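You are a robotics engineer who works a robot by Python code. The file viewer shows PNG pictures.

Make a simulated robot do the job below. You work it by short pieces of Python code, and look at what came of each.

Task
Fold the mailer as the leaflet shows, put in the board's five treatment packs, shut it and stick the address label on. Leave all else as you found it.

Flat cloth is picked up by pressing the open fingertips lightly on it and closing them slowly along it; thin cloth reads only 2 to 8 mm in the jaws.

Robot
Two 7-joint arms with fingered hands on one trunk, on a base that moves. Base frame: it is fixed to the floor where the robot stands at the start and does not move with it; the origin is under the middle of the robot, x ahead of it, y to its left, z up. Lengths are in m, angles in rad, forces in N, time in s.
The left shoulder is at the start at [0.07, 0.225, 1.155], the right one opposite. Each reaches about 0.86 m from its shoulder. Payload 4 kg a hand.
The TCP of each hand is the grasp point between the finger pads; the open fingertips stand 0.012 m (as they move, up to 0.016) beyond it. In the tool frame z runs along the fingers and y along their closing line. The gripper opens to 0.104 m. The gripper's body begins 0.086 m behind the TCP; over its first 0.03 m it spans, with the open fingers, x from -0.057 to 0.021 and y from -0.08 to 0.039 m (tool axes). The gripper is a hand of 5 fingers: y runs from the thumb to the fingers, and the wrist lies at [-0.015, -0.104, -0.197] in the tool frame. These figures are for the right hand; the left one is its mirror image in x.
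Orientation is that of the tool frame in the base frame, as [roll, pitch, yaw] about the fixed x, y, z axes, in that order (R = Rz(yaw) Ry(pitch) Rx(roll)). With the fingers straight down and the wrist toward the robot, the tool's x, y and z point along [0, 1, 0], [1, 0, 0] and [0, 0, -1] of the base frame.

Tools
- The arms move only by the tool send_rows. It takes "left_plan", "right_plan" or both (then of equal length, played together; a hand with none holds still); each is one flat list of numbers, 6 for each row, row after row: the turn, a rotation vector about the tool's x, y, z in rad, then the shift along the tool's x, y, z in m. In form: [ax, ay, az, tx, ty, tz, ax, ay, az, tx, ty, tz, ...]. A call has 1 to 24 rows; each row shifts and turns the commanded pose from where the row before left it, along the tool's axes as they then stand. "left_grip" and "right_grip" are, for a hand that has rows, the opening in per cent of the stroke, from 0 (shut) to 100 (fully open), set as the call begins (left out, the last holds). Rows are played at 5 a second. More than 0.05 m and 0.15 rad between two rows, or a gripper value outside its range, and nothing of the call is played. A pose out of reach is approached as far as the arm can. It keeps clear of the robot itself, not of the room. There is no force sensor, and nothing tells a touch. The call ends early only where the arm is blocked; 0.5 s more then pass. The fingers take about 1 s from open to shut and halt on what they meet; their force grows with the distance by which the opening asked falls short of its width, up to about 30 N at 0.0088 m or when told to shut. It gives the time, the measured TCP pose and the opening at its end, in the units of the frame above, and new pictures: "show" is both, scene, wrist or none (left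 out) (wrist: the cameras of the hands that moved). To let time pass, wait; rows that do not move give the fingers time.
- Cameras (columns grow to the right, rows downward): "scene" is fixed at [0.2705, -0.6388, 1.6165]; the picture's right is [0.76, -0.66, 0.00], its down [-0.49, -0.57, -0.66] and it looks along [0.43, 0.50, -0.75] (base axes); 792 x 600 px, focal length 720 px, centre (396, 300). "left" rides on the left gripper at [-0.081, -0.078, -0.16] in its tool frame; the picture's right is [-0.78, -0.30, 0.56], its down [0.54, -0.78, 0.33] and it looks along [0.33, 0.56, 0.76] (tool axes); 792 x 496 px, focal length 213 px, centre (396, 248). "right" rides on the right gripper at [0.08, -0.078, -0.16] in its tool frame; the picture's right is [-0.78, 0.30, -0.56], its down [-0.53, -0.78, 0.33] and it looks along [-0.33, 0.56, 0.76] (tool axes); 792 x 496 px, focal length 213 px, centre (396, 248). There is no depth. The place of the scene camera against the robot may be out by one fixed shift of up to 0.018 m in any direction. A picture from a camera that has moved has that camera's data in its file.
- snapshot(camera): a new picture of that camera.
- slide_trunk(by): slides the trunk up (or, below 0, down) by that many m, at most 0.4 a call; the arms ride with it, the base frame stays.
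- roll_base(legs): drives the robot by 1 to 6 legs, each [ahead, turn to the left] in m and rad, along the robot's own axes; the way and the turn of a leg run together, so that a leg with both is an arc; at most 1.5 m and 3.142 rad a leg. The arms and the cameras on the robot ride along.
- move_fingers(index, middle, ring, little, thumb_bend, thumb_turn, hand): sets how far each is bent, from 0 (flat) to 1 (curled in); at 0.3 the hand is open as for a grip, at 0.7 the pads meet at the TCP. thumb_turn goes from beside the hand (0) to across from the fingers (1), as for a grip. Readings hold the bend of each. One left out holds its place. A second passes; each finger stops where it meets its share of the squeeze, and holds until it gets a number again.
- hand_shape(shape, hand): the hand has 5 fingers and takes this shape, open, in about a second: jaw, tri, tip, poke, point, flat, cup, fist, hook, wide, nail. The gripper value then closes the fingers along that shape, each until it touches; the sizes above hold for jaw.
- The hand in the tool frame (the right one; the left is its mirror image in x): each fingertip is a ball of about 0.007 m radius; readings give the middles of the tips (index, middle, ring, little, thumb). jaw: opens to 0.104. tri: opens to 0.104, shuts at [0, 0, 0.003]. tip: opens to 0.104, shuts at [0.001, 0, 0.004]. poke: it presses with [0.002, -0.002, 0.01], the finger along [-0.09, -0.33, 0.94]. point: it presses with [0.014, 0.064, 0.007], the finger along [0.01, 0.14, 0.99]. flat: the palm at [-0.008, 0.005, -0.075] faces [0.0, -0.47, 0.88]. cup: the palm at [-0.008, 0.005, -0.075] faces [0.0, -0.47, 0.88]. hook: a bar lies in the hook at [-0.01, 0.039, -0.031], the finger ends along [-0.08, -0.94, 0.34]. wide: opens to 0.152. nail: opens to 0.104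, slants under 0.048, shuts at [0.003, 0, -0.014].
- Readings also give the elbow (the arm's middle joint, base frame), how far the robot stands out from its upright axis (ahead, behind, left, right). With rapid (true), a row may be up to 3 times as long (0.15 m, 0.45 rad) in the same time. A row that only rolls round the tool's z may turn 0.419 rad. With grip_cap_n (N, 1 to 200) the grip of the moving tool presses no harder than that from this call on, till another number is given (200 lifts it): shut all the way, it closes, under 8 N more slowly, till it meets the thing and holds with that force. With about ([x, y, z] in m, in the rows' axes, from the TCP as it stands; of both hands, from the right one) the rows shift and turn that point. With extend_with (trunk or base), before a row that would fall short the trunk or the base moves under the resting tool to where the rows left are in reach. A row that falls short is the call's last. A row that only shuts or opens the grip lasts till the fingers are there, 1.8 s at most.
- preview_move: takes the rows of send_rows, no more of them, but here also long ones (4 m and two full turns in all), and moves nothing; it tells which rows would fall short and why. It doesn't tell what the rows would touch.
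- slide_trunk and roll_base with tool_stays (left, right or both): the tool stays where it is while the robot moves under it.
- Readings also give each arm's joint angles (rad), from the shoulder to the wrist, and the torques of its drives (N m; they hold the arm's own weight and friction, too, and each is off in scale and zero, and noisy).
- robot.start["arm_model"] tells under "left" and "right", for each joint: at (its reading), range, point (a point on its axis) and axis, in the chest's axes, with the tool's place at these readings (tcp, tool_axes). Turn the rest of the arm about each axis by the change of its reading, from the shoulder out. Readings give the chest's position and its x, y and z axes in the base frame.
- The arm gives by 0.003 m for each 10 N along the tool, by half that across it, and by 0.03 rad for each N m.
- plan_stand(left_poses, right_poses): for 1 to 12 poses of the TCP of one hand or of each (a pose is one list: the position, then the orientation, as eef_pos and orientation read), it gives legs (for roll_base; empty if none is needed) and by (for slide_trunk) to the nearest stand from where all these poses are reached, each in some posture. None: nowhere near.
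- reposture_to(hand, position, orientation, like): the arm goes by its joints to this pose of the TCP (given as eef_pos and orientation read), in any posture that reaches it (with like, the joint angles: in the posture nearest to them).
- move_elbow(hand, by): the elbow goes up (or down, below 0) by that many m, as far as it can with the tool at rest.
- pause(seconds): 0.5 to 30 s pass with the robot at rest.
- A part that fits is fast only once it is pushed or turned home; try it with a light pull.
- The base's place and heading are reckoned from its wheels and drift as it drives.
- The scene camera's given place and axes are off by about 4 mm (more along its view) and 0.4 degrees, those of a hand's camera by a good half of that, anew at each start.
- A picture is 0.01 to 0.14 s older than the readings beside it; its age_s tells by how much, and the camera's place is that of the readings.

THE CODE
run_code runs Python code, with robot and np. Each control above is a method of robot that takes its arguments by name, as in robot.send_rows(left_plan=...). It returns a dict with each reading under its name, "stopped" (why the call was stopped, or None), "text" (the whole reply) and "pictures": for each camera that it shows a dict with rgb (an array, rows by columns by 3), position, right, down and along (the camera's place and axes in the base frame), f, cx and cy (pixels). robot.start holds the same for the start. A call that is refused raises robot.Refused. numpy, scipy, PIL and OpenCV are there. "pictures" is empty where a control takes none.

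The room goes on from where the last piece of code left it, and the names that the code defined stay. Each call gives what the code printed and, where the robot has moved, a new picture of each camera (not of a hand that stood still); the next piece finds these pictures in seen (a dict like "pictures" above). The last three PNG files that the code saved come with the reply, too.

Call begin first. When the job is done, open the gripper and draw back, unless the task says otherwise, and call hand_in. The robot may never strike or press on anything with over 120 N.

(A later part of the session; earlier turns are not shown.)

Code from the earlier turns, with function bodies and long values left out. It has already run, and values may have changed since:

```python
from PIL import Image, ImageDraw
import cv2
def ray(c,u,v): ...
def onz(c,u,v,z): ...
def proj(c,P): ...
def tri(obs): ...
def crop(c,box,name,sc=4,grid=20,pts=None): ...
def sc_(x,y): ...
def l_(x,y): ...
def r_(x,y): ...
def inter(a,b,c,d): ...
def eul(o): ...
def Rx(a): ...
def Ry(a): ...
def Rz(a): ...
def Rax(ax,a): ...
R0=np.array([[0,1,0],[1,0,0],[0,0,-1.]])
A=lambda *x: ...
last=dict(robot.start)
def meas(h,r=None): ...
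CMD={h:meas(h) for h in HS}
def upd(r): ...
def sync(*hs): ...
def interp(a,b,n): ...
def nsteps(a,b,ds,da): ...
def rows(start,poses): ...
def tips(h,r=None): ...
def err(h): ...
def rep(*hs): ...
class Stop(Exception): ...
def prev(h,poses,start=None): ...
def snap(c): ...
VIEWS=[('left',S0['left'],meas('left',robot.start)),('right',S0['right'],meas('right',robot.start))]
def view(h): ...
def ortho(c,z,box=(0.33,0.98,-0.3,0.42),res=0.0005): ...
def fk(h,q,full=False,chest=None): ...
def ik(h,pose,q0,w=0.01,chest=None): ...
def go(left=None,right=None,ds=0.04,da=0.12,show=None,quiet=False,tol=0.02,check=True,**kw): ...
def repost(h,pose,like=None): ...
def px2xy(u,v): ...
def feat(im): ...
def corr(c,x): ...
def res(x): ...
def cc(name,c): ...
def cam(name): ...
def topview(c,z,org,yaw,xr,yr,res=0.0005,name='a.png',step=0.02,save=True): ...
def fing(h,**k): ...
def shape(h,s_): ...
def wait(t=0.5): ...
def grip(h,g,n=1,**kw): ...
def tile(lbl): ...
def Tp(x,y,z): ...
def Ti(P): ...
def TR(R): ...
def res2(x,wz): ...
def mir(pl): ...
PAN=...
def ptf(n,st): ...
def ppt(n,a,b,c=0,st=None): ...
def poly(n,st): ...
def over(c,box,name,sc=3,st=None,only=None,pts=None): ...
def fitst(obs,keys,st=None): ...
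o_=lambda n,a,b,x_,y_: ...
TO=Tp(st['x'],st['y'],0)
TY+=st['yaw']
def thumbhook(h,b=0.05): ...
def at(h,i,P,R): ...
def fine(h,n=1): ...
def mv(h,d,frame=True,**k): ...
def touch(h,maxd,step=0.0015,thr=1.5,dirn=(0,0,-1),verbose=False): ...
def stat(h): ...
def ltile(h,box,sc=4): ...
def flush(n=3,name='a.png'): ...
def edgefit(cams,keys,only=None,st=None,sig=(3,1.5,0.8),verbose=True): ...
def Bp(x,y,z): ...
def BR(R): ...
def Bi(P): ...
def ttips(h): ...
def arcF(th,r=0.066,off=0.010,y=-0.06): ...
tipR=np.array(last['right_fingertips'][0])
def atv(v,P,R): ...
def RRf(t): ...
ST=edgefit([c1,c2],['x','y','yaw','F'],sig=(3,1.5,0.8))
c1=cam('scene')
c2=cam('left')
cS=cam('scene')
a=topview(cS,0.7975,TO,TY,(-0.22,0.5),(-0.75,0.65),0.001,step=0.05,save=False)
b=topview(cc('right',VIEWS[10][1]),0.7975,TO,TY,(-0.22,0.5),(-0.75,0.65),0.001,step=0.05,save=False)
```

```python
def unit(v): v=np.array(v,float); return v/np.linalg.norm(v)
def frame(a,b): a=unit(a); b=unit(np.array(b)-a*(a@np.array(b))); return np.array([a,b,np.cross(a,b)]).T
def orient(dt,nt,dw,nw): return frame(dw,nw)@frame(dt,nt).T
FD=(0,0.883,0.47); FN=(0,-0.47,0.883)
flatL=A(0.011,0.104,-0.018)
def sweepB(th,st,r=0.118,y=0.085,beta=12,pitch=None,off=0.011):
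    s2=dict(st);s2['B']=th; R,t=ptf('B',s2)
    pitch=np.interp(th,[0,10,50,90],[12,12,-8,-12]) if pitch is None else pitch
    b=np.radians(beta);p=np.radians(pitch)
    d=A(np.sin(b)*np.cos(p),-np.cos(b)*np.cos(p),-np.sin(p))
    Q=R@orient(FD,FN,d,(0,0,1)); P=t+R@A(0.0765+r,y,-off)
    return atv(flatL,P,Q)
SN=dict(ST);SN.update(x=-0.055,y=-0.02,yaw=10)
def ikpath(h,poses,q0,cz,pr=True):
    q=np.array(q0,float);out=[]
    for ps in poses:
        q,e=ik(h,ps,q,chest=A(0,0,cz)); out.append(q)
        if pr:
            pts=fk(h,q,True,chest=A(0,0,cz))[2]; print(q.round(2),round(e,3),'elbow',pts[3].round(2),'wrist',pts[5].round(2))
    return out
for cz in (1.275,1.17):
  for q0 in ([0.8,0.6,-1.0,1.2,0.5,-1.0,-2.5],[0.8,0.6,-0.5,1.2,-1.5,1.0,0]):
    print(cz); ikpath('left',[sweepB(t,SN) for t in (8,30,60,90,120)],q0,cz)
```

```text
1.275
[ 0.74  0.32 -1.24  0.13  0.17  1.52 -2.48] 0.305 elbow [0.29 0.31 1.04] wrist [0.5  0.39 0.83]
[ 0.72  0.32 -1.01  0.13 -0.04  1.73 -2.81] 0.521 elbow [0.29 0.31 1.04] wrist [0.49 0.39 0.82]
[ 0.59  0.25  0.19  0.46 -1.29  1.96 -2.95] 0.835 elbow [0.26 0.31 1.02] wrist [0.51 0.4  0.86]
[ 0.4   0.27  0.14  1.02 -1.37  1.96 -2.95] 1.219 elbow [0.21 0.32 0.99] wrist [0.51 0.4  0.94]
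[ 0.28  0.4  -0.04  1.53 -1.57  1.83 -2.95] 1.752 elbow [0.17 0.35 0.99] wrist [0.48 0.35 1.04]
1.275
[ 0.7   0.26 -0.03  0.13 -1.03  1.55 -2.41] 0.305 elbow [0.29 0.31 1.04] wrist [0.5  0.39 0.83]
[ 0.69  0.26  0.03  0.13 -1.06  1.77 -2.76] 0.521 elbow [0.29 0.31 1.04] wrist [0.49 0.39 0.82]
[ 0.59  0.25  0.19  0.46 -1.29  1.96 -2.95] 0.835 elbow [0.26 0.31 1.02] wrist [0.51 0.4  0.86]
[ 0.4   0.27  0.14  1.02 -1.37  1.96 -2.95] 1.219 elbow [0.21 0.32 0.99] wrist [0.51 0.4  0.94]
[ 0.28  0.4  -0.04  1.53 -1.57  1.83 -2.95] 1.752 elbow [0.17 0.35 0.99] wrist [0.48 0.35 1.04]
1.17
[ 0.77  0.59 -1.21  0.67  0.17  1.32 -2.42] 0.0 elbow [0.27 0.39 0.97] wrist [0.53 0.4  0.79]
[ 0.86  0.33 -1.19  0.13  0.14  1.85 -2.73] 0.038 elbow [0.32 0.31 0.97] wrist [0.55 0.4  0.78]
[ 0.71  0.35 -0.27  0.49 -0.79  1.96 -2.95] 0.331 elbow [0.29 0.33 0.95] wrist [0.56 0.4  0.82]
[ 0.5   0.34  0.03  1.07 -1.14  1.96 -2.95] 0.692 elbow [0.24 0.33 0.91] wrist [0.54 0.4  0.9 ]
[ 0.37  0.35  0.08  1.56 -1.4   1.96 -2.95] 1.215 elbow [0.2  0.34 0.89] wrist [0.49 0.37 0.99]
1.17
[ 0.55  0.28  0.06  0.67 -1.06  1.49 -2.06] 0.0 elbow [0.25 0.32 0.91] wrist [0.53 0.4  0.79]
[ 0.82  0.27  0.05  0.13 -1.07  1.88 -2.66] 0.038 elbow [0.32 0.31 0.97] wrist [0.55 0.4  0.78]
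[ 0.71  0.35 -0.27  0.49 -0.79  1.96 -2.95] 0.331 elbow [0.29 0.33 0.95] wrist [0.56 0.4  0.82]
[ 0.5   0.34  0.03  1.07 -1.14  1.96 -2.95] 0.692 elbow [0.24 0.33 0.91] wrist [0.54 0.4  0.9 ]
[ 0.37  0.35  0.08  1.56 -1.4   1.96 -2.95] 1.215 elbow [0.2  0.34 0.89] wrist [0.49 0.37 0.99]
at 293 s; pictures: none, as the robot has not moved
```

```python
jawL=A(0.0105,0.0591,0.0039)
def sweepB(th,st,r=0.135,y=0.105,beta=10,off=0.011,dy=0):
    s2=dict(st);s2['B']=th; R,t=ptf('B',s2); P=t+R@A(0.0765+r,y+dy,-off)
    s2['B']=np.interp(th,[0,10,60,120],[0,0,55,95]); R2,_=ptf('B',s2)
    p=np.radians(np.interp(th,[0,10,50,120],[8,8,25,25])); b=np.radians(beta)
    d=A(np.sin(b)*np.cos(p),-np.cos(b)*np.cos(p),np.sin(p))
    Q=R2@orient((0,0,1),(0,1,0),d,(0,0,-1))
    return atv(jawL,P,Q)
for cz in (1.275,1.17):
    print(cz); ikpath('left',[sweepB(t,SN) for t in (8,30,60,90,120)],[0.8,0.6,-1.0,1.2,0.5,0.5,-1.5],cz)
print(last['left_joint angles'])
```

```text
1.275
[ 0.99  0.56 -1.59  0.65 -0.24  0.87 -1.94] 0.0 elbow [0.31 0.38 1.12] wrist [0.57 0.38 0.94]
[ 0.78  0.73 -1.28  0.98 -0.16  0.74 -2.46] 0.0 elbow [0.26 0.43 1.1 ] wrist [0.52 0.38 0.93]
[ 0.37  0.63 -0.59  1.11 -0.51  0.94 -2.95] 0.0 elbow [0.18 0.41 1.03] wrist [0.47 0.38 0.91]
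[ 0.1   0.11  0.3   1.36 -1.37  1.39 -2.95] 0.001 elbow [0.12 0.27 0.95] wrist [0.41 0.37 0.91]
[-0.06 -0.04  0.44  1.66 -1.57  1.54 -2.95] 0.638 elbow [0.07 0.22 0.94] wrist [0.35 0.35 0.93]
1.17
[ 1.18  0.79 -1.64  1.08 -0.37  0.73 -1.67] 0.0 elbow [0.3  0.45 1.07] wrist [0.57 0.38 0.94]
[ 0.92  0.93 -1.31  1.33 -0.28  0.58 -2.19] 0.0 elbow [0.24 0.48 1.04] wrist [0.52 0.38 0.93]
[ 0.54  0.93 -0.87  1.46 -0.18  0.69 -2.94] 0.0 elbow [0.19 0.48 1.  ] wrist [0.47 0.38 0.91]
[ 0.08  0.71 -0.26  1.69 -0.71  0.79 -2.95] 0.0 elbow [0.11 0.44 0.92] wrist [0.41 0.37 0.91]
[ 0.06 -0.18  0.59  1.8  -1.57  1.7  -2.95] 0.11 elbow [0.11 0.18 0.85] wrist [0.36 0.35 0.88]
[0.99, 0.565, -1.215, 1.585, 1.382, -1.014, -0.511]
at 293 s; pictures: none, as the robot has not moved
```

```python
for cz in (1.275,1.2):
    print(cz); ikpath('left',[sweepB(8,SN,dy=0.1)]+[sweepB(t,SN) for t in (8,30,60,90,120)],[1.0,0.6,-1.2,0.8,2.5,-0.9,1.0],cz)
print(prev('left',[(Tp(0.05,0.3,0.15),None or CMD['left'][1]),(sweepB(8,SN,dy=0.1)[0]+A(0,0,0.08),sweepB(8,SN)[1])]+[sweepB(t,SN) for t in (8,30,60,90,120)]))
```

```text
1.275
[ 0.87  0.63 -1.21  0.5   2.59 -1.12  1.19] 0.0 elbow [0.29 0.41 1.1 ] wrist [0.54 0.47 0.94]
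[ 0.88  0.55 -1.26  0.65  2.55 -0.91  1.31] 0.0 elbow [0.3  0.38 1.1 ] wrist [0.57 0.38 0.94]
[ 0.65  0.68 -0.97  0.98  2.64 -0.78  0.85] 0.0 elbow [0.24 0.42 1.07] wrist [0.52 0.38 0.93]
[ 0.39  0.65 -0.65  1.11  2.7  -0.93  0.16] 0.0 elbow [0.19 0.42 1.03] wrist [0.47 0.38 0.91]
[ 0.15  0.67 -0.48  1.36  2.68 -0.91 -0.2 ] 0.0 elbow [0.13 0.42 1.02] wrist [0.41 0.37 0.91]
[-0.02  0.59 -0.38  1.41  2.63 -1.03 -0.62] 0.0 elbow [0.08 0.4  1.  ] wrist [0.36 0.35 0.87]
1.2
[ 0.94  0.85 -1.28  0.9   2.58 -0.99  1.39] 0.0 elbow [0.26 0.46 1.07] wrist [0.54 0.47 0.94]
[ 0.99  0.73 -1.34  0.99  2.52 -0.8   1.52] 0.0 elbow [0.29 0.43 1.06] wrist [0.57 0.38 0.94]
[ 0.72  0.84 -1.03  1.25  2.61 -0.66  1.04] 0.0 elbow [0.23 0.46 1.03] wrist [0.52 0.38 0.93]
[ 0.39  0.79 -0.63  1.38  2.68 -0.78  0.32] 0.0 elbow [0.18 0.45 0.98] wrist [0.47 0.38 0.91]
[ 0.13  0.78 -0.43  1.61  2.66 -0.77 -0.04] 0.0 elbow [0.12 0.45 0.96] wrist [0.41 0.37 0.91]
[-0.08  0.69 -0.3   1.68  2.6  -0.89 -0.45] 0.0 elbow [0.07 0.43 0.94] wrist [0.36 0.35 0.87]
left hand would fall short: row 2, 3, 4, 5, 6, 7 (row 2: joint 7 at its end (1 is at the shoulder); short by 0.04 m and 1.187 rad; another posture of the arm reaches the last pose; with extend_with the robot looks for a place from which the rows are in reach)
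left fingertips at the last pose, as now bent (base frame): [[0.476, 0.129, 0.938], [0.478, 0.126, 0.922], [0.482, 0.127, 0.905], [0.483, 0.144, 0.887], [0.362, 0.15, 0.914]]
at 293 s; pictures: scene
```

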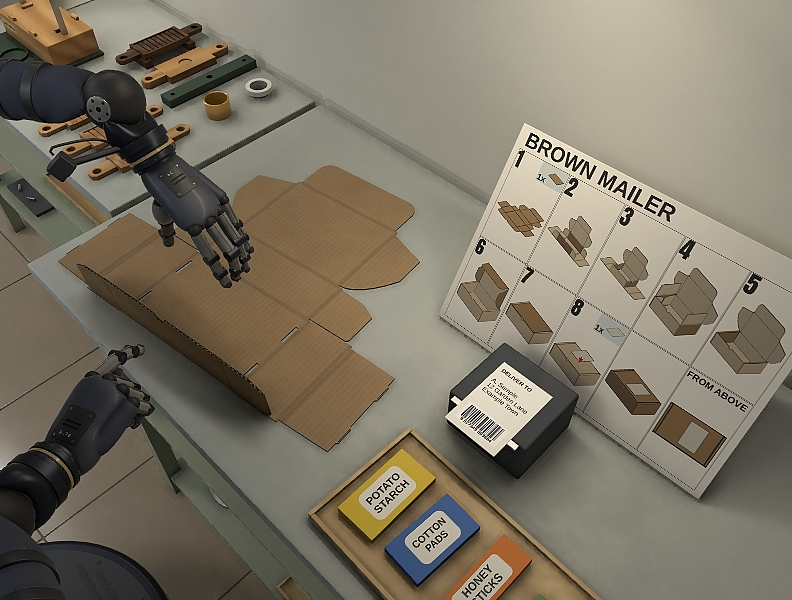

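```python
def seg(a,b,r,lbl,n=None):
    a=A(*a);b=A(*b); n=n or max(2,int(np.linalg.norm(b-a)/0.008)+1); return [(a+(b-a)*t,r,lbl) for t in np.linspace(0,1,n)]
MCP=[A(0.012,0.030,-0.082),A(-0.007,0.032,-0.083),A(-0.025,0.029,-0.084),A(-0.042,0.023,-0.086)]
LEN=[(0.047,0.044),(0.052,0.050),(0.049,0.046),(0.039,0.038)]
def handsph(h,ft=None):
    ft=np.array(last[h+'_fingertips'] if ft is None else ft,float).copy(); M=A(-1,1,1) if h=='left' else A(1,1,1); ft=ft*M
    S=[(A(-0.015,-0.104,-0.197),0.05,'wrist'),(A(-0.015,-0.066,-0.146),0.038,'collar'),(A(0.08,-0.078,-0.16),0.026,'cam')]+seg((0.08,-0.078,-0.16),(0.0,-0.08,-0.165),0.008,'cam')
    for x_ in (0.005,-0.015,-0.038): S+=seg((x_*0.7-0.005,-0.04,-0.118),(x_,0.022,-0.088),0.016,'palm')
    for i,nm in enumerate(('index','middle','ring','little')):
        d=ft[i]-MCP[i]; L_=np.linalg.norm(d); a,b=LEN[i]
        if L_<0.06: b=b*0.8
        u=d/L_; w=unit(np.cross(u,A(1,0,0)))
        s_=np.clip((L_*L_+a*a-b*b)/(2*L_),-a,a); pip=MCP[i]+u*s_+w*np.sqrt(max(0,a*a-s_*s_))
        S+=seg(MCP[i],pip,0.009,nm)
        if L_<0.07:
            mid=(pip+ft[i])/2; o=unit(np.cross(unit(ft[i]-pip),A(1,0,0))); dip=mid+o*0.013; S+=seg(pip,dip,0.008,nm)+seg(dip,ft[i],0.007,nm)
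        else: S+=seg(pip,ft[i],0.0075,nm)[:-1]
        S.append((ft[i],0.007,nm+'_tip'))
    cm=A(0.008,-0.029,-0.103); d=ft[4]-cm; L_=np.linalg.norm(d); u=d/L_; w=unit(A(0.3,-1,0)-u*(u@A(0.3,-1,0))); a,b=0.053,0.056
    s_=np.clip((L_*L_+a*a-b*b)/(2*L_),-a,a); mp=cm+u*s_+w*np.sqrt(max(0,a*a-s_*s_))*0.7
    S+=seg(cm,mp,0.014,'thumbmc')+seg(mp,ft[4],0.008,'thumb')[:-1]+[(ft[4],0.007,'thumb_tip')]
    return np.array([s_[0] for s_ in S])*M,np.array([s_[1] for s_ in S]),[s_[2] for s_ in S]
def pdist(P,n,st):
    R,t=ptf(n,st); q=(P-t)@R*1000; pl=np.array(PAN[n][3],np.float32)
    d=np.array([max(0,-cv2.pointPolygonTest(pl,(float(a),float(b)),True)) for a,b,_ in q])
    return np.hypot(d,np.maximum(np.abs(q[:,2]+1.3)-1.3,0))/1000
def clear(h,pose,st=None,ft=None,lim=0.006,other=None,skip=()):
    st=st or ST; C,r,lb=handsph(h,ft); P=pose[0]+C@pose[1].T; out={}
    def add(n,d):
        for i in np.where(d<lim)[0]:
            k=lb[i]+'/'+n; out[k]=min(out.get(k,99),int(round(d[i]*1000)))
    for n in PAN:
        if n not in skip: add(n,pdist(P,n,st)-r)
    q=Ti(P); add('table',np.hypot(np.maximum(q[:,2]+0.003,0),np.maximum(-0.1605-q[:,0],0))-r)
    if other is not None:
        h2='left' if h=='right' else 'right'; C2,r2,lb2=handsph(h2,other[1] if len(other)>1 else None); P2=other[0][0]+C2@other[0][1].T
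        D=np.linalg.norm(P[:,None]-P2[None],axis=2)-r[:,None]-r2[None]; i,j=np.unravel_index(D.argmin(),D.shape)
        if D.min()<0.03: out[lb[i]+'/other '+lb2[j]]=int(D.min()*1000)
    return out
def jpath(h,q1,n=16,q0=None):
    q0=np.array(last[h+'_joint angles'] if q0 is None else q0); return [fk(h,q0+(np.array(q1)-q0)*t) for t in np.linspace(0,1,n+1)[1:]]
def drawhand(c,h,name,box,sc=3):
    crop(c,box,name,sc); im=Image.open(name); d=ImageDraw.Draw(im); C,r,lb=handsph(h); p,R=meas(h)
    for P,rr in zip(p+C@R.T,r):
        u,v=(proj(c,P)-box[:2])*sc; k=rr*c['f']/((P-c['position'])@c['along'])*sc; d.ellipse([u-k,v-k,u+k,v+k],outline=(0,255,0))
    im.save(name)
c=cam('scene'); drawhand(c,'left','a.png',(30,50,280,300)); drawhand(c,'right','b.png',(0,330,200,560))
for t in (8,30,60,90,120):
    s2=dict(SN);s2['B']=t; print(t,clear('left',sweepB(t,SN),s2))
```

```text
8 {'index_tip/lid': 4, 'middle/lid': 4, 'middle_tip/lid': 2, 'ring/lid': 4, 'ring_tip/lid': 1, 'index/dL': -7, 'index_tip/dL': 4, 'middle/dL': 1, 'middle_tip/dL': 2, 'ring/dL': 0, 'ring_tip/dL': 1, 'little/dL': -6, 'little_tip/dL': -3, 'index/table': 3, 'index_tip/table': 4, 'middle/table': -9, 'middle_tip/table': 4, 'ring/table': -6, 'ring_tip/table': 2, 'little/table': 4, 'little_tip/table': 4}
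30 {'index_tip/lid': 4, 'middle/lid': 5, 'middle_tip/lid': 1, 'ring/lid': 5, 'ring_tip/lid': 1, 'index/dL': 1, 'index_tip/dL': 4, 'middle/dL': 4, 'middle_tip/dL': 2, 'ring/dL': 3, 'ring_tip/dL': 1, 'little/dL': 0, 'little_tip/dL': 0}
60 {'index_tip/lid': 3, 'middle_tip/lid': 1, 'ring_tip/lid': 3, 'index/dL': 5, 'index_tip/dL': 3, 'middle/dL': 5, 'middle_tip/dL': 2, 'ring/dL': 6, 'ring_tip/dL': 3, 'little_tip/dL': 5}
90 {'middle/lid': 6, 'middle_tip/lid': 1, 'ring/lid': 4, 'ring_tip/lid': -1, 'middle/dL': 5, 'middle_tip/dL': 2, 'ring/dL': 2, 'ring_tip/dL': 0, 'little/dL': 0, 'little_tip/dL': -1}
120 {'middle/lid': 5, 'middle_tip/lid': 1, 'ring/lid': 1, 'ring_tip/lid': -4, 'middle/dL': 5, 'middle_tip/dL': 2, 'ring/dL': -1, 'ring_tip/dL': -3, 'little/dL': -6, 'little_tip/dL': -7}
at 293 s; pictures: a.png, b.png
```

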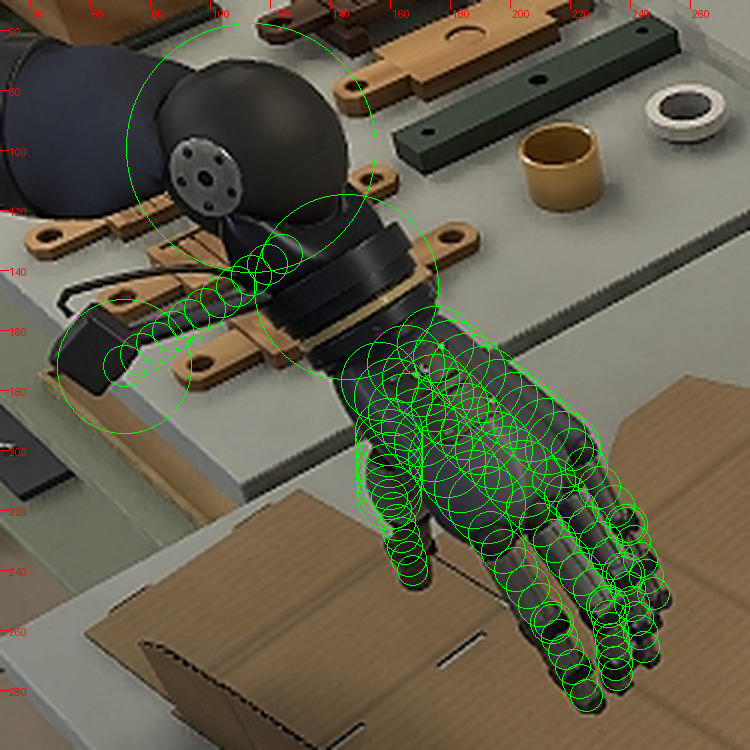

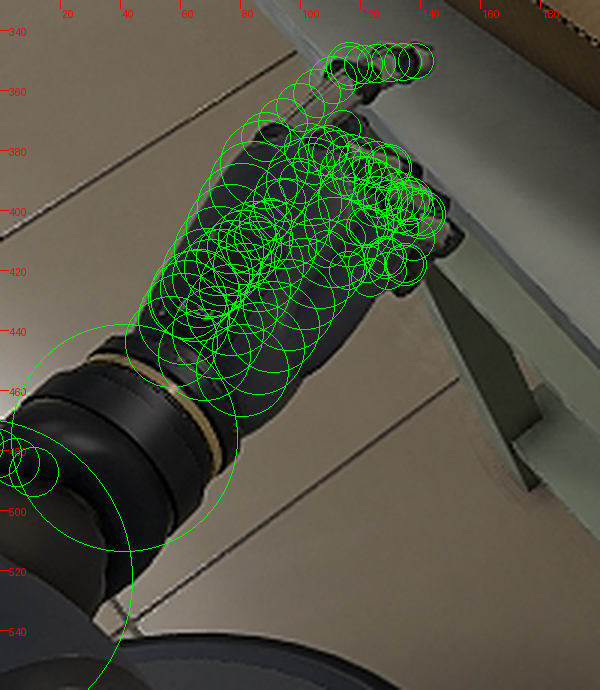

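```python
def sweepB(th,st,r=0.135,y=None,beta=10,off=0.011,dy=0):
    y=np.interp(th,[10,40],[0.135,0.108]) if y is None else y
    s2=dict(st);s2['B']=th; R,t=ptf('B',s2); P=t+R@A(0.0765+r,y+dy,-off)
    s2['B']=np.interp(th,[0,12,60,120],[0,0,55,100]); R2,_=ptf('B',s2)
    p=np.radians(np.interp(th,[0,12,50,120],[-5,-5,22,22])); b=np.radians(beta)
    d=A(np.sin(b)*np.cos(p),-np.cos(b)*np.cos(p),np.sin(p))
    return atv(jawL,P,R2@orient((0,0,1),(0,1,0),d,(0,0,-1)))
PRE=sweepB(12,SN,dy=0.085)
mv('left',(0,0.2,0.05),quiet=True)
q,e=ik('left',(PRE[0]+A(0,0,0.08),PRE[1]),[0.87,0.63,-1.21,0.6,2.55,-1.1,1.19]); print(q,e)
pth=jpath('left',q); print([clear('left',p_,lim=0.03) for p_ in pth], min(p_[0][2] for p_ in pth))
go(left=pth)
shape('right','jaw'); grip('right',50)
RR=BR(R0)
go(right=[(Bp(-0.11,-0.02,0.14),RR),(Bp(-0.081,-0.01,0.11),RR)]); fine('right')
print(clear('right',(Bp(-0.081,-0.01,0.052),RR)))
go(right=(Bp(-0.081,-0.01,0.052),RR),ds=0.015)
grip('right',0,grip_cap_n=15); wait(0.5); print(last['right_gripper_width'],last['right_fingertips']); stat('right')
```

```text
[ 1.0809  0.924  -1.3767  1.0744  2.2904 -0.9324  1.7207] 0.00012970681392450532
[{}, {}, {}, {}, {}, {}, {}, {}, {}, {}, {}, {}, {}, {}, {}, {}] 0.9570201330611684
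left p [0.6455 0.2878 0.958 ] err mm [-1.5 -2.2  1. ] deg [0.1 0.  0.2] q [ 0.99  0.92 -1.21  1.1   2.16 -0.97  1.78] tq [16.33, 5.84, 5.45, 2.44, 0.35, 0.52, -0.05]
right p [0.4487 0.0175 0.9084] err mm [ 0.7  3.1 -2.1] deg [-0.2  0.2  0.2] q [ 0.8   0.36 -1.33  1.98  0.27 -1.54  1.18] tq [12.38, -1.1, 4.05, 3.0, -0.84, 0.14, -0.05]
{}
right p [0.4457 0.0127 0.8538] err mm [-2.3 -1.7  1.3] deg [ 0. -0. -0.] q [ 0.72  0.38 -1.38  1.89  0.18 -1.41  1.21] tq [12.06, -1.82, 3.89, 3.49, -0.83, 0.09, -0.04]
0.0 [[0.005, 0.0048, 0.0039], [-0.011, 0.0053, 0.003], [-0.0271, 0.0037, -0.0005], [-0.0434, 0.0009, -0.0111], [-0.0009, -0.0076, 0.0032]]
right tips [[-78.7, -5.7, 49.1], [-91.1, -11.6, 49.8]] err [-2.3 -1.   1. ] [ 0.1  0.3 -0.1] tq [12.35, -1.72, 3.83, 3.26, -0.7, -0.11, 0.0]
at 313 s; pictures: scene, right, left
```

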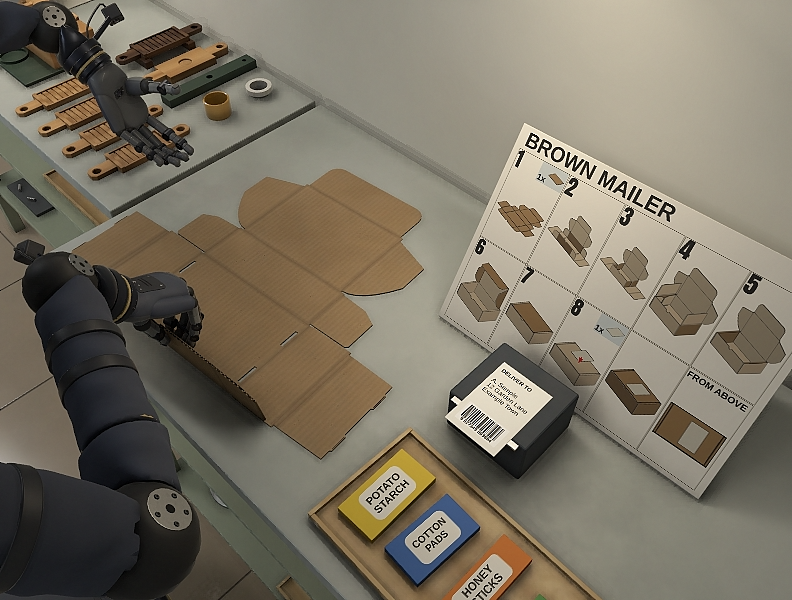

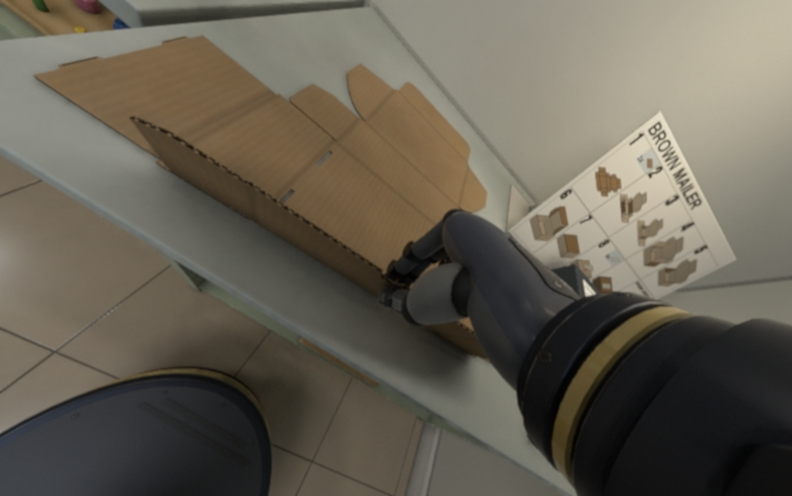

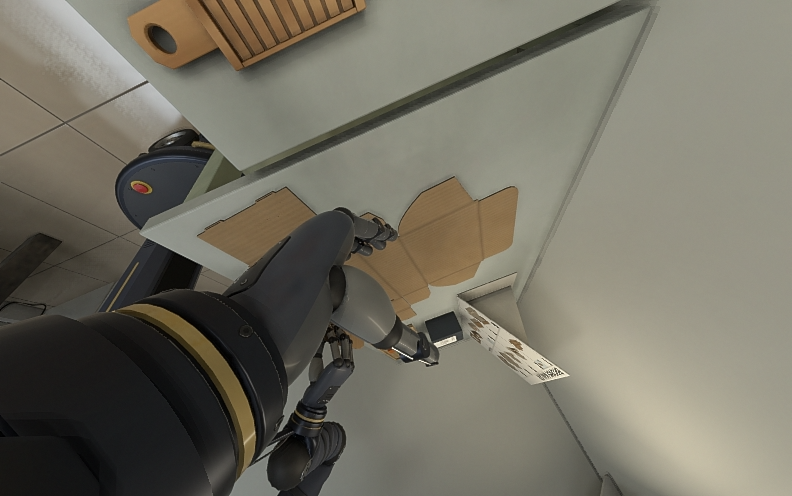

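```python
FLAT=['base','B','lid','tuck','dL','dR','eBR','eBL','SR','IR','SL','IL']
ST.update(yaw=4.5,x=-0.02,y=-0.005); ST=edgefit([cam('scene')],['x','y','yaw'],only=FLAT,sig=(8,4,1.5,0.8))
def carry(h,st0,st1):
    R0_,t0=ptf('base',st0);R1,t1=ptf('base',st1);p,R=GRIP[h]; return (t1+R1@R0_.T@(p-t0),R1@R0_.T@R)
GRIP={'right':CMD['right']}; SG=dict(ST)
SN=dict(ST);SN.update(x=-0.055,y=-0.02,yaw=9)
a=carry('right',SG,SG);b=carry('right',SG,SN)
go(right=[(a[0]+A(0,0,0.012),a[1]),(b[0]+A(0,0,0.012),b[1])],ds=0.006,da=0.02)
S2=dict(SN);S2.update(ry=9,rx=7,z=0.062)
go(right=carry('right',SG,S2),ds=0.008,da=0.03); wait(1)
ST=dict(S2); c1=cam('scene');c2=cam('left')
over(c1,(30,100,460,480),'a.png',2); over(c2,(150,130,560,400),'b.png',3)
```

```text
{'x': -0.0186, 'y': -0.0057, 'yaw': 5.0}
right p [ 0.4128 -0.0101  0.8685] err mm [-2.  -1.9  4. ] deg [ 0.5  0.2 -0.4] q [ 0.71  0.48 -1.4   2.05  0.19 -1.41  1.19] tq [11.05, 0.09, 3.62, 3.85, -0.75, 0.03, -0.02]
right p [ 0.4258 -0.014   0.9279] err mm [ 0.9 -1.8  3.3] deg [ 0.4  0.1 -0.4] q [ 0.82  0.51 -1.24  2.08  0.57 -1.46  1.13] tq [12.5, 0.33, 4.59, 2.8, -0.38, 0.17, -0.05]
at 318 s; pictures: scene, right, a.png, b.png
```

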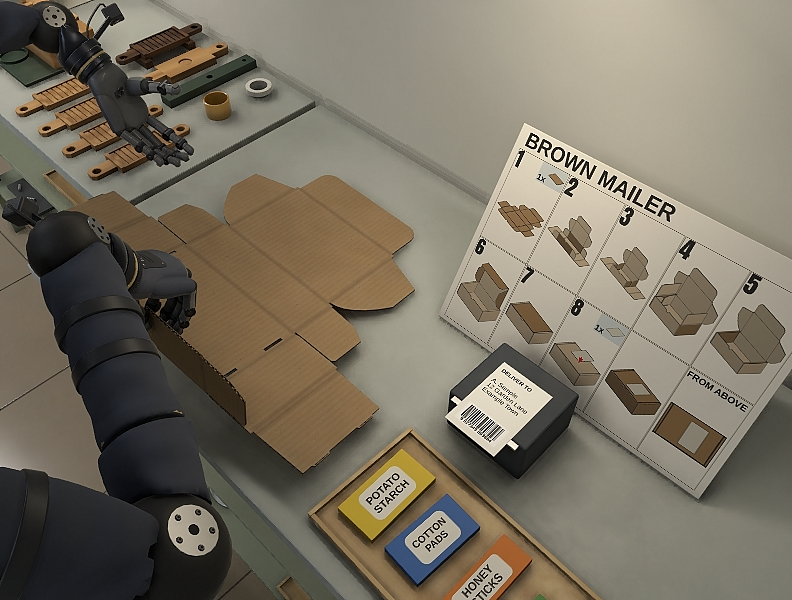

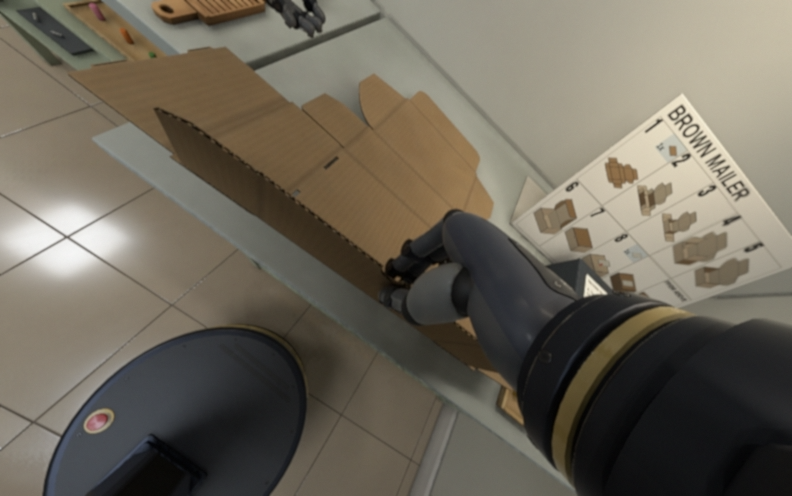

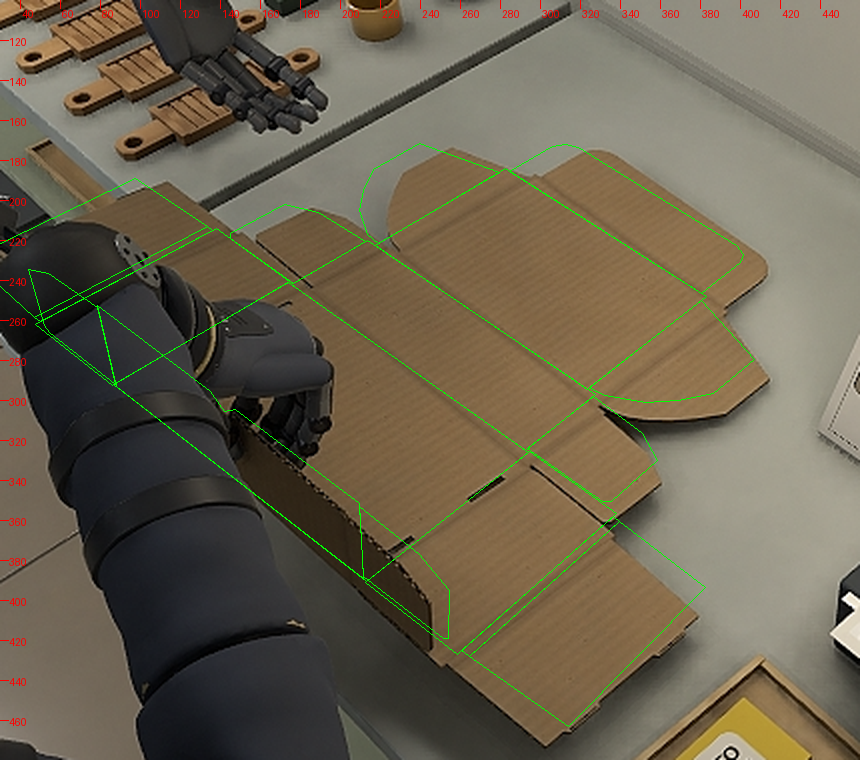

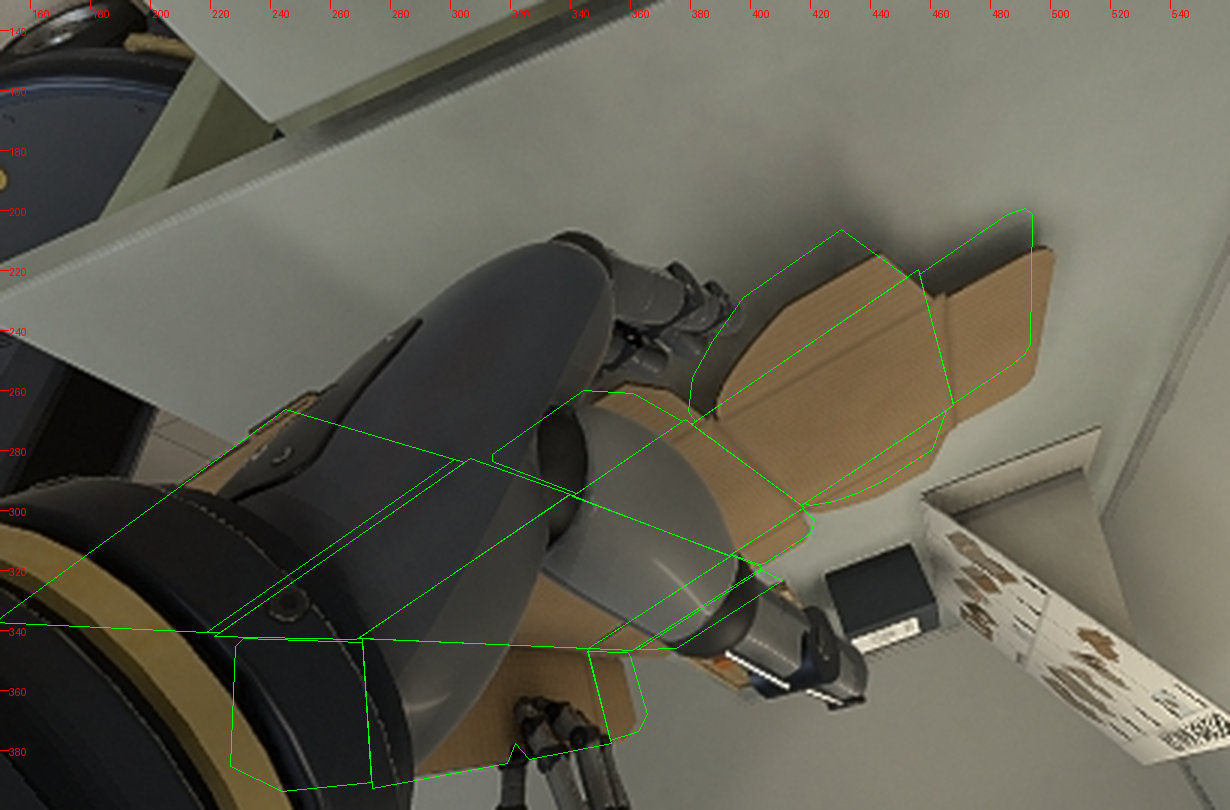

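```python
a_=lambda n,a,b,x_,y_:(c1,n,a,b,30+x_/2,100+y_/2)
b_=lambda n,a,b,x_,y_:(c2,n,a,b,150+x_/3,130+y_/3)
obs=[a_('dL',274,176,451,148),b_('dL',274,176,879,253),a_('dR',274,-176,770,380),a_('IR',70.5,-278,699,619),a_('IR',-70.5,-278,546,746),a_('IL',70.5,278,168,182),a_('eBR',136,-187,661,483),a_('base',76.5,-116,532,465),a_('lid',304,-107,726,312),b_('lid',304,107,941,293),a_('lid',304,107,540,177),b_('lid',156,107,718,418)]
ST=fitst(obs,['x','y','z','yaw','rx','ry','B','lid'])
for pt in [('dL',274,176),('dL',220,176),('dL',175,145),('lid',230,107),('eBL',136,187),('IL',70,278)]: print(pt,Ti(ppt(*pt)))
```

```text
{'x': -0.0541, 'y': -0.0248, 'z': 0.0592, 'yaw': 5.0, 'rx': 6.1, 'ry': 11.0, 'B': 2.8, 'lid': 1.7} res [ 0.9  0.5  0.1 -1.3  1.  -0.3 -0.  -1.3  0.   0.1  0.  -0.9  0.5  0.5 -1.3  1.9  1.3  0.2  0.1  0.3 -1.9 -0.6 -0.7  0.8]
('dL', 274, 176) [0.2044 0.1719 0.0382]
('dL', 220, 176) [0.1509 0.1677 0.0443]
('dL', 175, 145) [0.1084 0.1335 0.0462]
('lid', 230, 107) [0.1654 0.1    0.036 ]
('eBL', 136, 187) [0.0671 0.1721 0.0555]
('IL', 70, 278) [-0.0032  0.2567  0.0784]
at 318 s; pictures: none, as the robot has not moved
```

```python
SN=dict(ST);SN.update(x=-0.057,y=-0.024,yaw=5,rx=0,ry=0,z=0,B=0,lid=0)
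P0=sweepB(12.5,SN,r=0.15,dy=0.07);P1=sweepB(12.5,SN,r=0.15)
for p_ in [(P0[0]+A(0,0,0.04),P0[1]),P0,sweepB(12.5,SN,r=0.15,dy=0.03),P1]: print(clear('left',p_,lim=0.012))
go(left=(P0[0]+A(0,0,0.04),P0[1])); fine('left')
go(left=[P0,P1],ds=0.012); stat('left')
```

```text
{}
{'middle/table': 11}
{'index/dL': 8, 'index_tip/dL': 10, 'middle_tip/dL': 12, 'middle/table': 11}
{'index/dL': 1, 'index_tip/dL': 7, 'middle/dL': 10, 'middle_tip/dL': 9, 'ring/dL': 11, 'ring_tip/dL': 12, 'little/dL': 8, 'little_tip/dL': 10, 'middle/table': 11}
left p [0.6823 0.2547 0.9204] err mm [-2.  -3.9 -1.2] deg [-0.1  0.  -0.1] q [ 1.02  0.65 -1.18  0.69  2.16 -1.1   1.56] tq [19.46, 4.82, 3.56, 1.83, 0.41, 0.26, -0.03]
left p [0.6946 0.1921 0.8788] err mm [-1.8  2.4 -2.8] deg [-0.  -0.   0.2] q [ 1.01  0.48 -1.23  0.55  2.18 -1.02  1.52] tq [19.59, 2.85, 3.32, 1.6, 0.41, -0.03, -0.15]
left tips [[240.7, 140.5, -8.8], [212.2, 143.6, 107.3]] err [-1.6  2.6 -2.8] [-0.  -0.   0.2] tq [19.59, 2.85, 3.32, 1.6, 0.41, -0.03, -0.15]
at 323 s; pictures: scene, left
```

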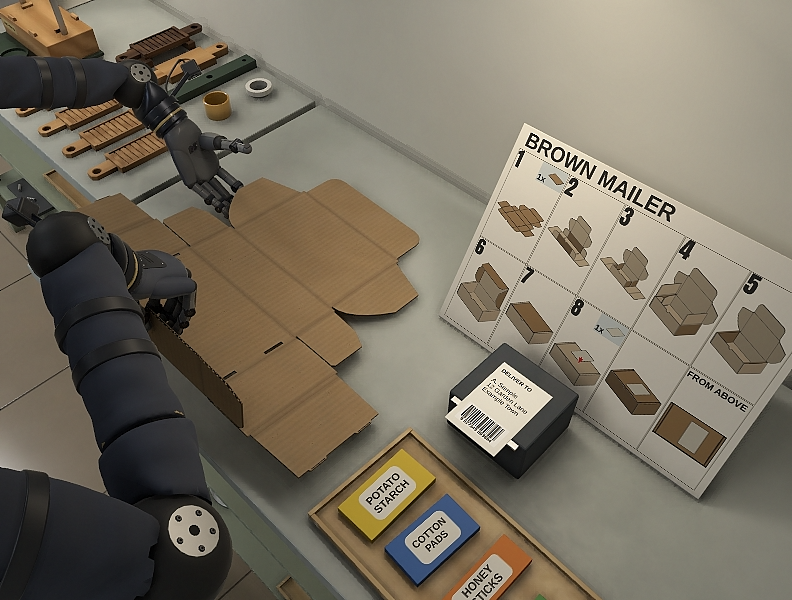

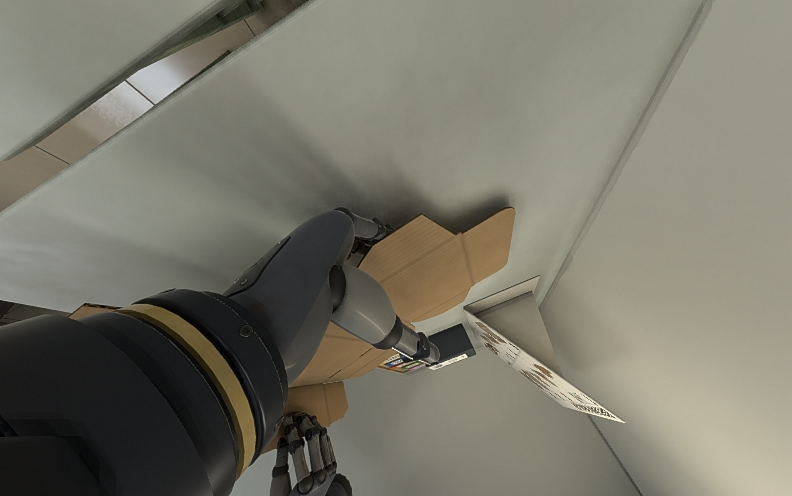

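```python
S3=dict(SN);S3.update(yaw=8,z=0.0,y=-0.018)
go(right=carry('right',SG,S3),ds=0.008,da=0.03)
grip('right',60,n=2); mv('right',(0.005,0,0.06),quiet=True)
grip('right',100,grip_cap_n=200); mv('right',(0.0,0,0.02),quiet=True); fing('right',thumb_turn=0.0,thumb_bend=0.7); wait(1.5); print(last['right_fingertips'])
ST=dict(SN); ST.update(B=6,yaw=3)
c1=cam('scene');c2=cam('left');c3=cam('right')
ST=edgefit([c1,c3],['x','y','yaw'],only=['base','SR','IR','SL','IL','F','eFL','eFR'],sig=(8,4,2))
over(c1,(30,100,460,480),'a.png',2); over(c3,(0,0,560,400),'b.png',2)
```

```text
right p [ 0.4113 -0.0064  0.8538] err mm [-0.8 -1.3  1.3] deg [ 0.2  0.4 -0.2] q [ 0.68  0.47 -1.4   2.02  0.16 -1.4   1.2 ] tq [10.47, -0.44, 2.82, 2.83, -0.4, -0.25, -0.1]
[[0.0057, 0.0582, 0.0026], [-0.0113, 0.0587, 0.0038], [-0.028, 0.0587, -0.0003], [-0.0437, 0.0545, -0.0178], [0.0867, 0.009, -0.0471]]
{'x': -0.0409, 'y': -0.0132, 'yaw': 2.7}
at 334 s; pictures: scene, right, a.png, b.png
```

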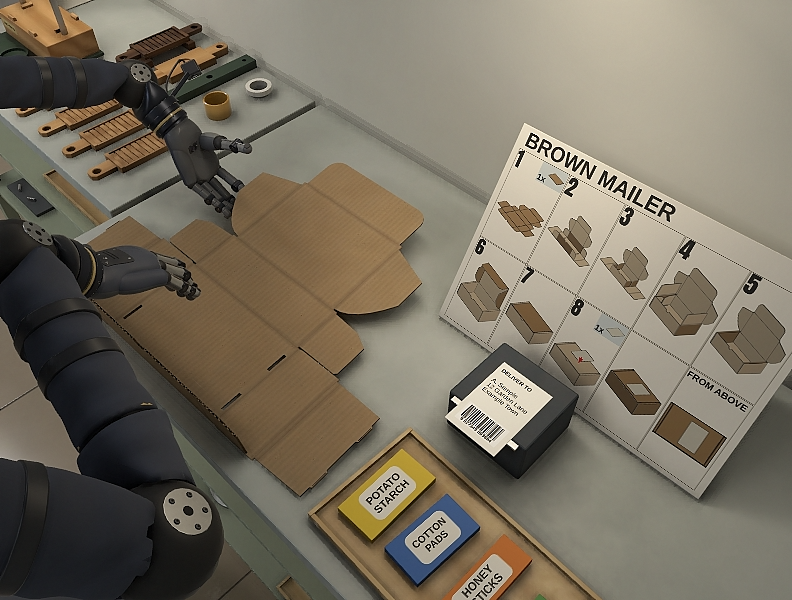

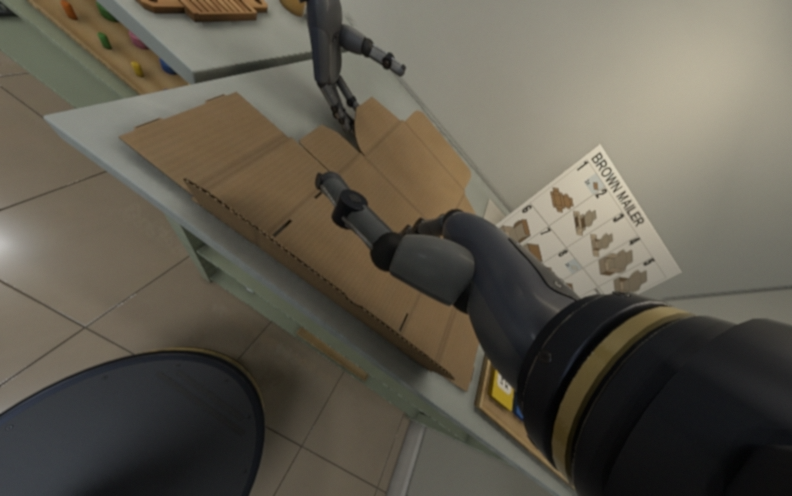

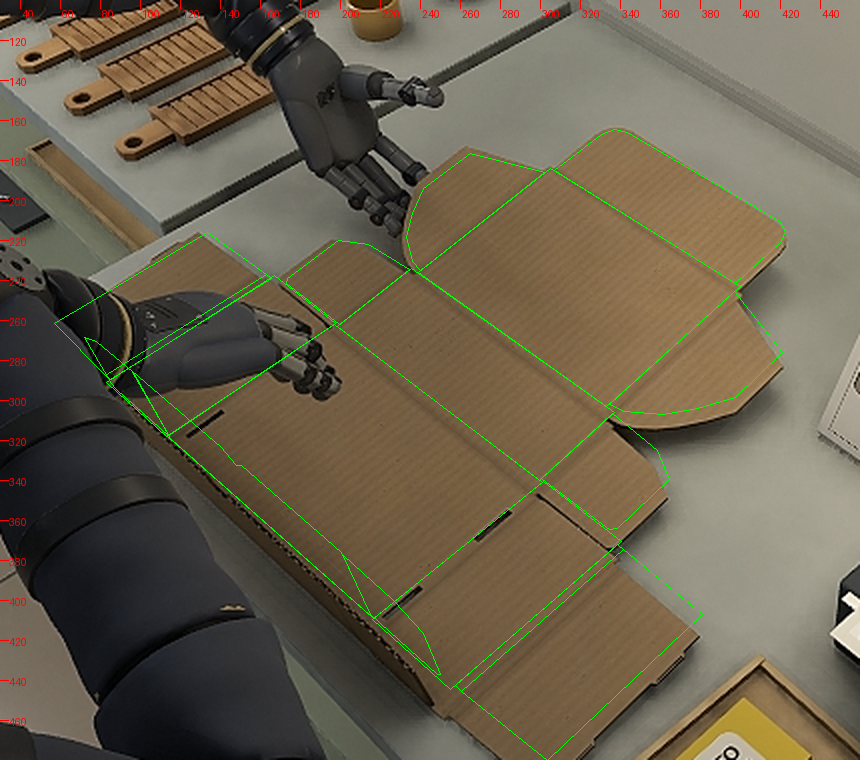

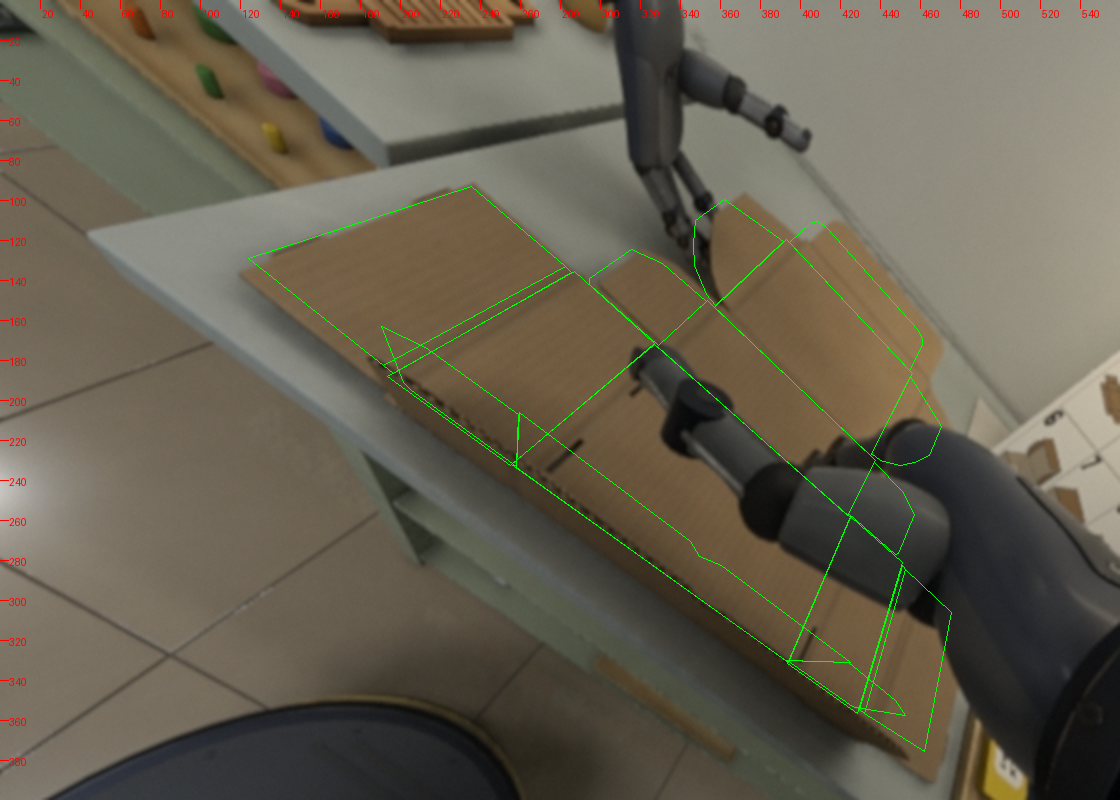

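```python
ST.update(x=-0.05,y=-0.024,yaw=2.5)
RR=BR(Rz(5)@Ry(-5)@R0)
hold=at('right',1,Bp(0.03,0.015,0.004),RR)
print(clear('right',hold))
go(right=(hold[0]+A(0,0,0.05),RR)); fine('right')
go(right=hold,ds=0.008); wait(0.5); stat('right'); print(ttips('right').tolist())
c1=cam('scene');c2=cam('left');c3=cam('right')
ST=edgefit([c1,c3],['x','y','yaw'],only=['base','SR','IR','SL','IL'],sig=(5,3,1.5))
ST.update(B=8,lid=3,dL=5); ST=edgefit([c1,c3,c2],['B','lid','dL'],sig=(4,2,1))
over(c1,(30,100,460,520),'a.png',2); over(c3,(0,0,560,400),'b.png',2)
```

```text
{'index_tip/base': -2, 'middle/base': 5, 'middle_tip/base': -3, 'ring_tip/base': 1, 'thumbmc/F': 5, 'index_tip/table': 1, 'middle_tip/table': 0, 'ring_tip/table': 4}
right p [0.4632 0.0339 0.855 ] err mm [ 0.6 -1.3  1.8] deg [ 0.1  0.3 -0.1] q [ 0.73  0.32 -1.41  1.82  0.09 -1.37  1.25] tq [12.4, -2.4, 4.02, 3.46, -0.93, 0.17, -0.03]
right p [0.4639 0.0373 0.8081] err mm [1.3 2.1 4.9] deg [ 0.3 -0.4 -0.2] q [ 0.66  0.3  -1.44  1.7  -0.01 -1.25  1.29] tq [10.02, -0.75, 2.27, 1.97, -0.26, -0.15, -0.02]
right tips [[29.6, 33.6, 10.6], [-30.6, 118.2, 71.0]] err [1.6 2.  4.8] [ 0.2 -0.6 -0.2] tq [10.23, -0.98, 2.42, 2.07, -0.22, -0.23, -0.06]
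[[29.6, 33.6, 10.6], [32.4, 17.0, 9.3], [32.6, 0.0, 13.5], [28.1, -16.2, 30.4], [-30.6, 118.2, 71.0]]
{'x': -0.0561, 'y': -0.0296, 'yaw': 2.3}
{'B': 8.6, 'lid': 3.1, 'dL': 10.7}
at 342 s; pictures: scene, right, a.png, b.png
```

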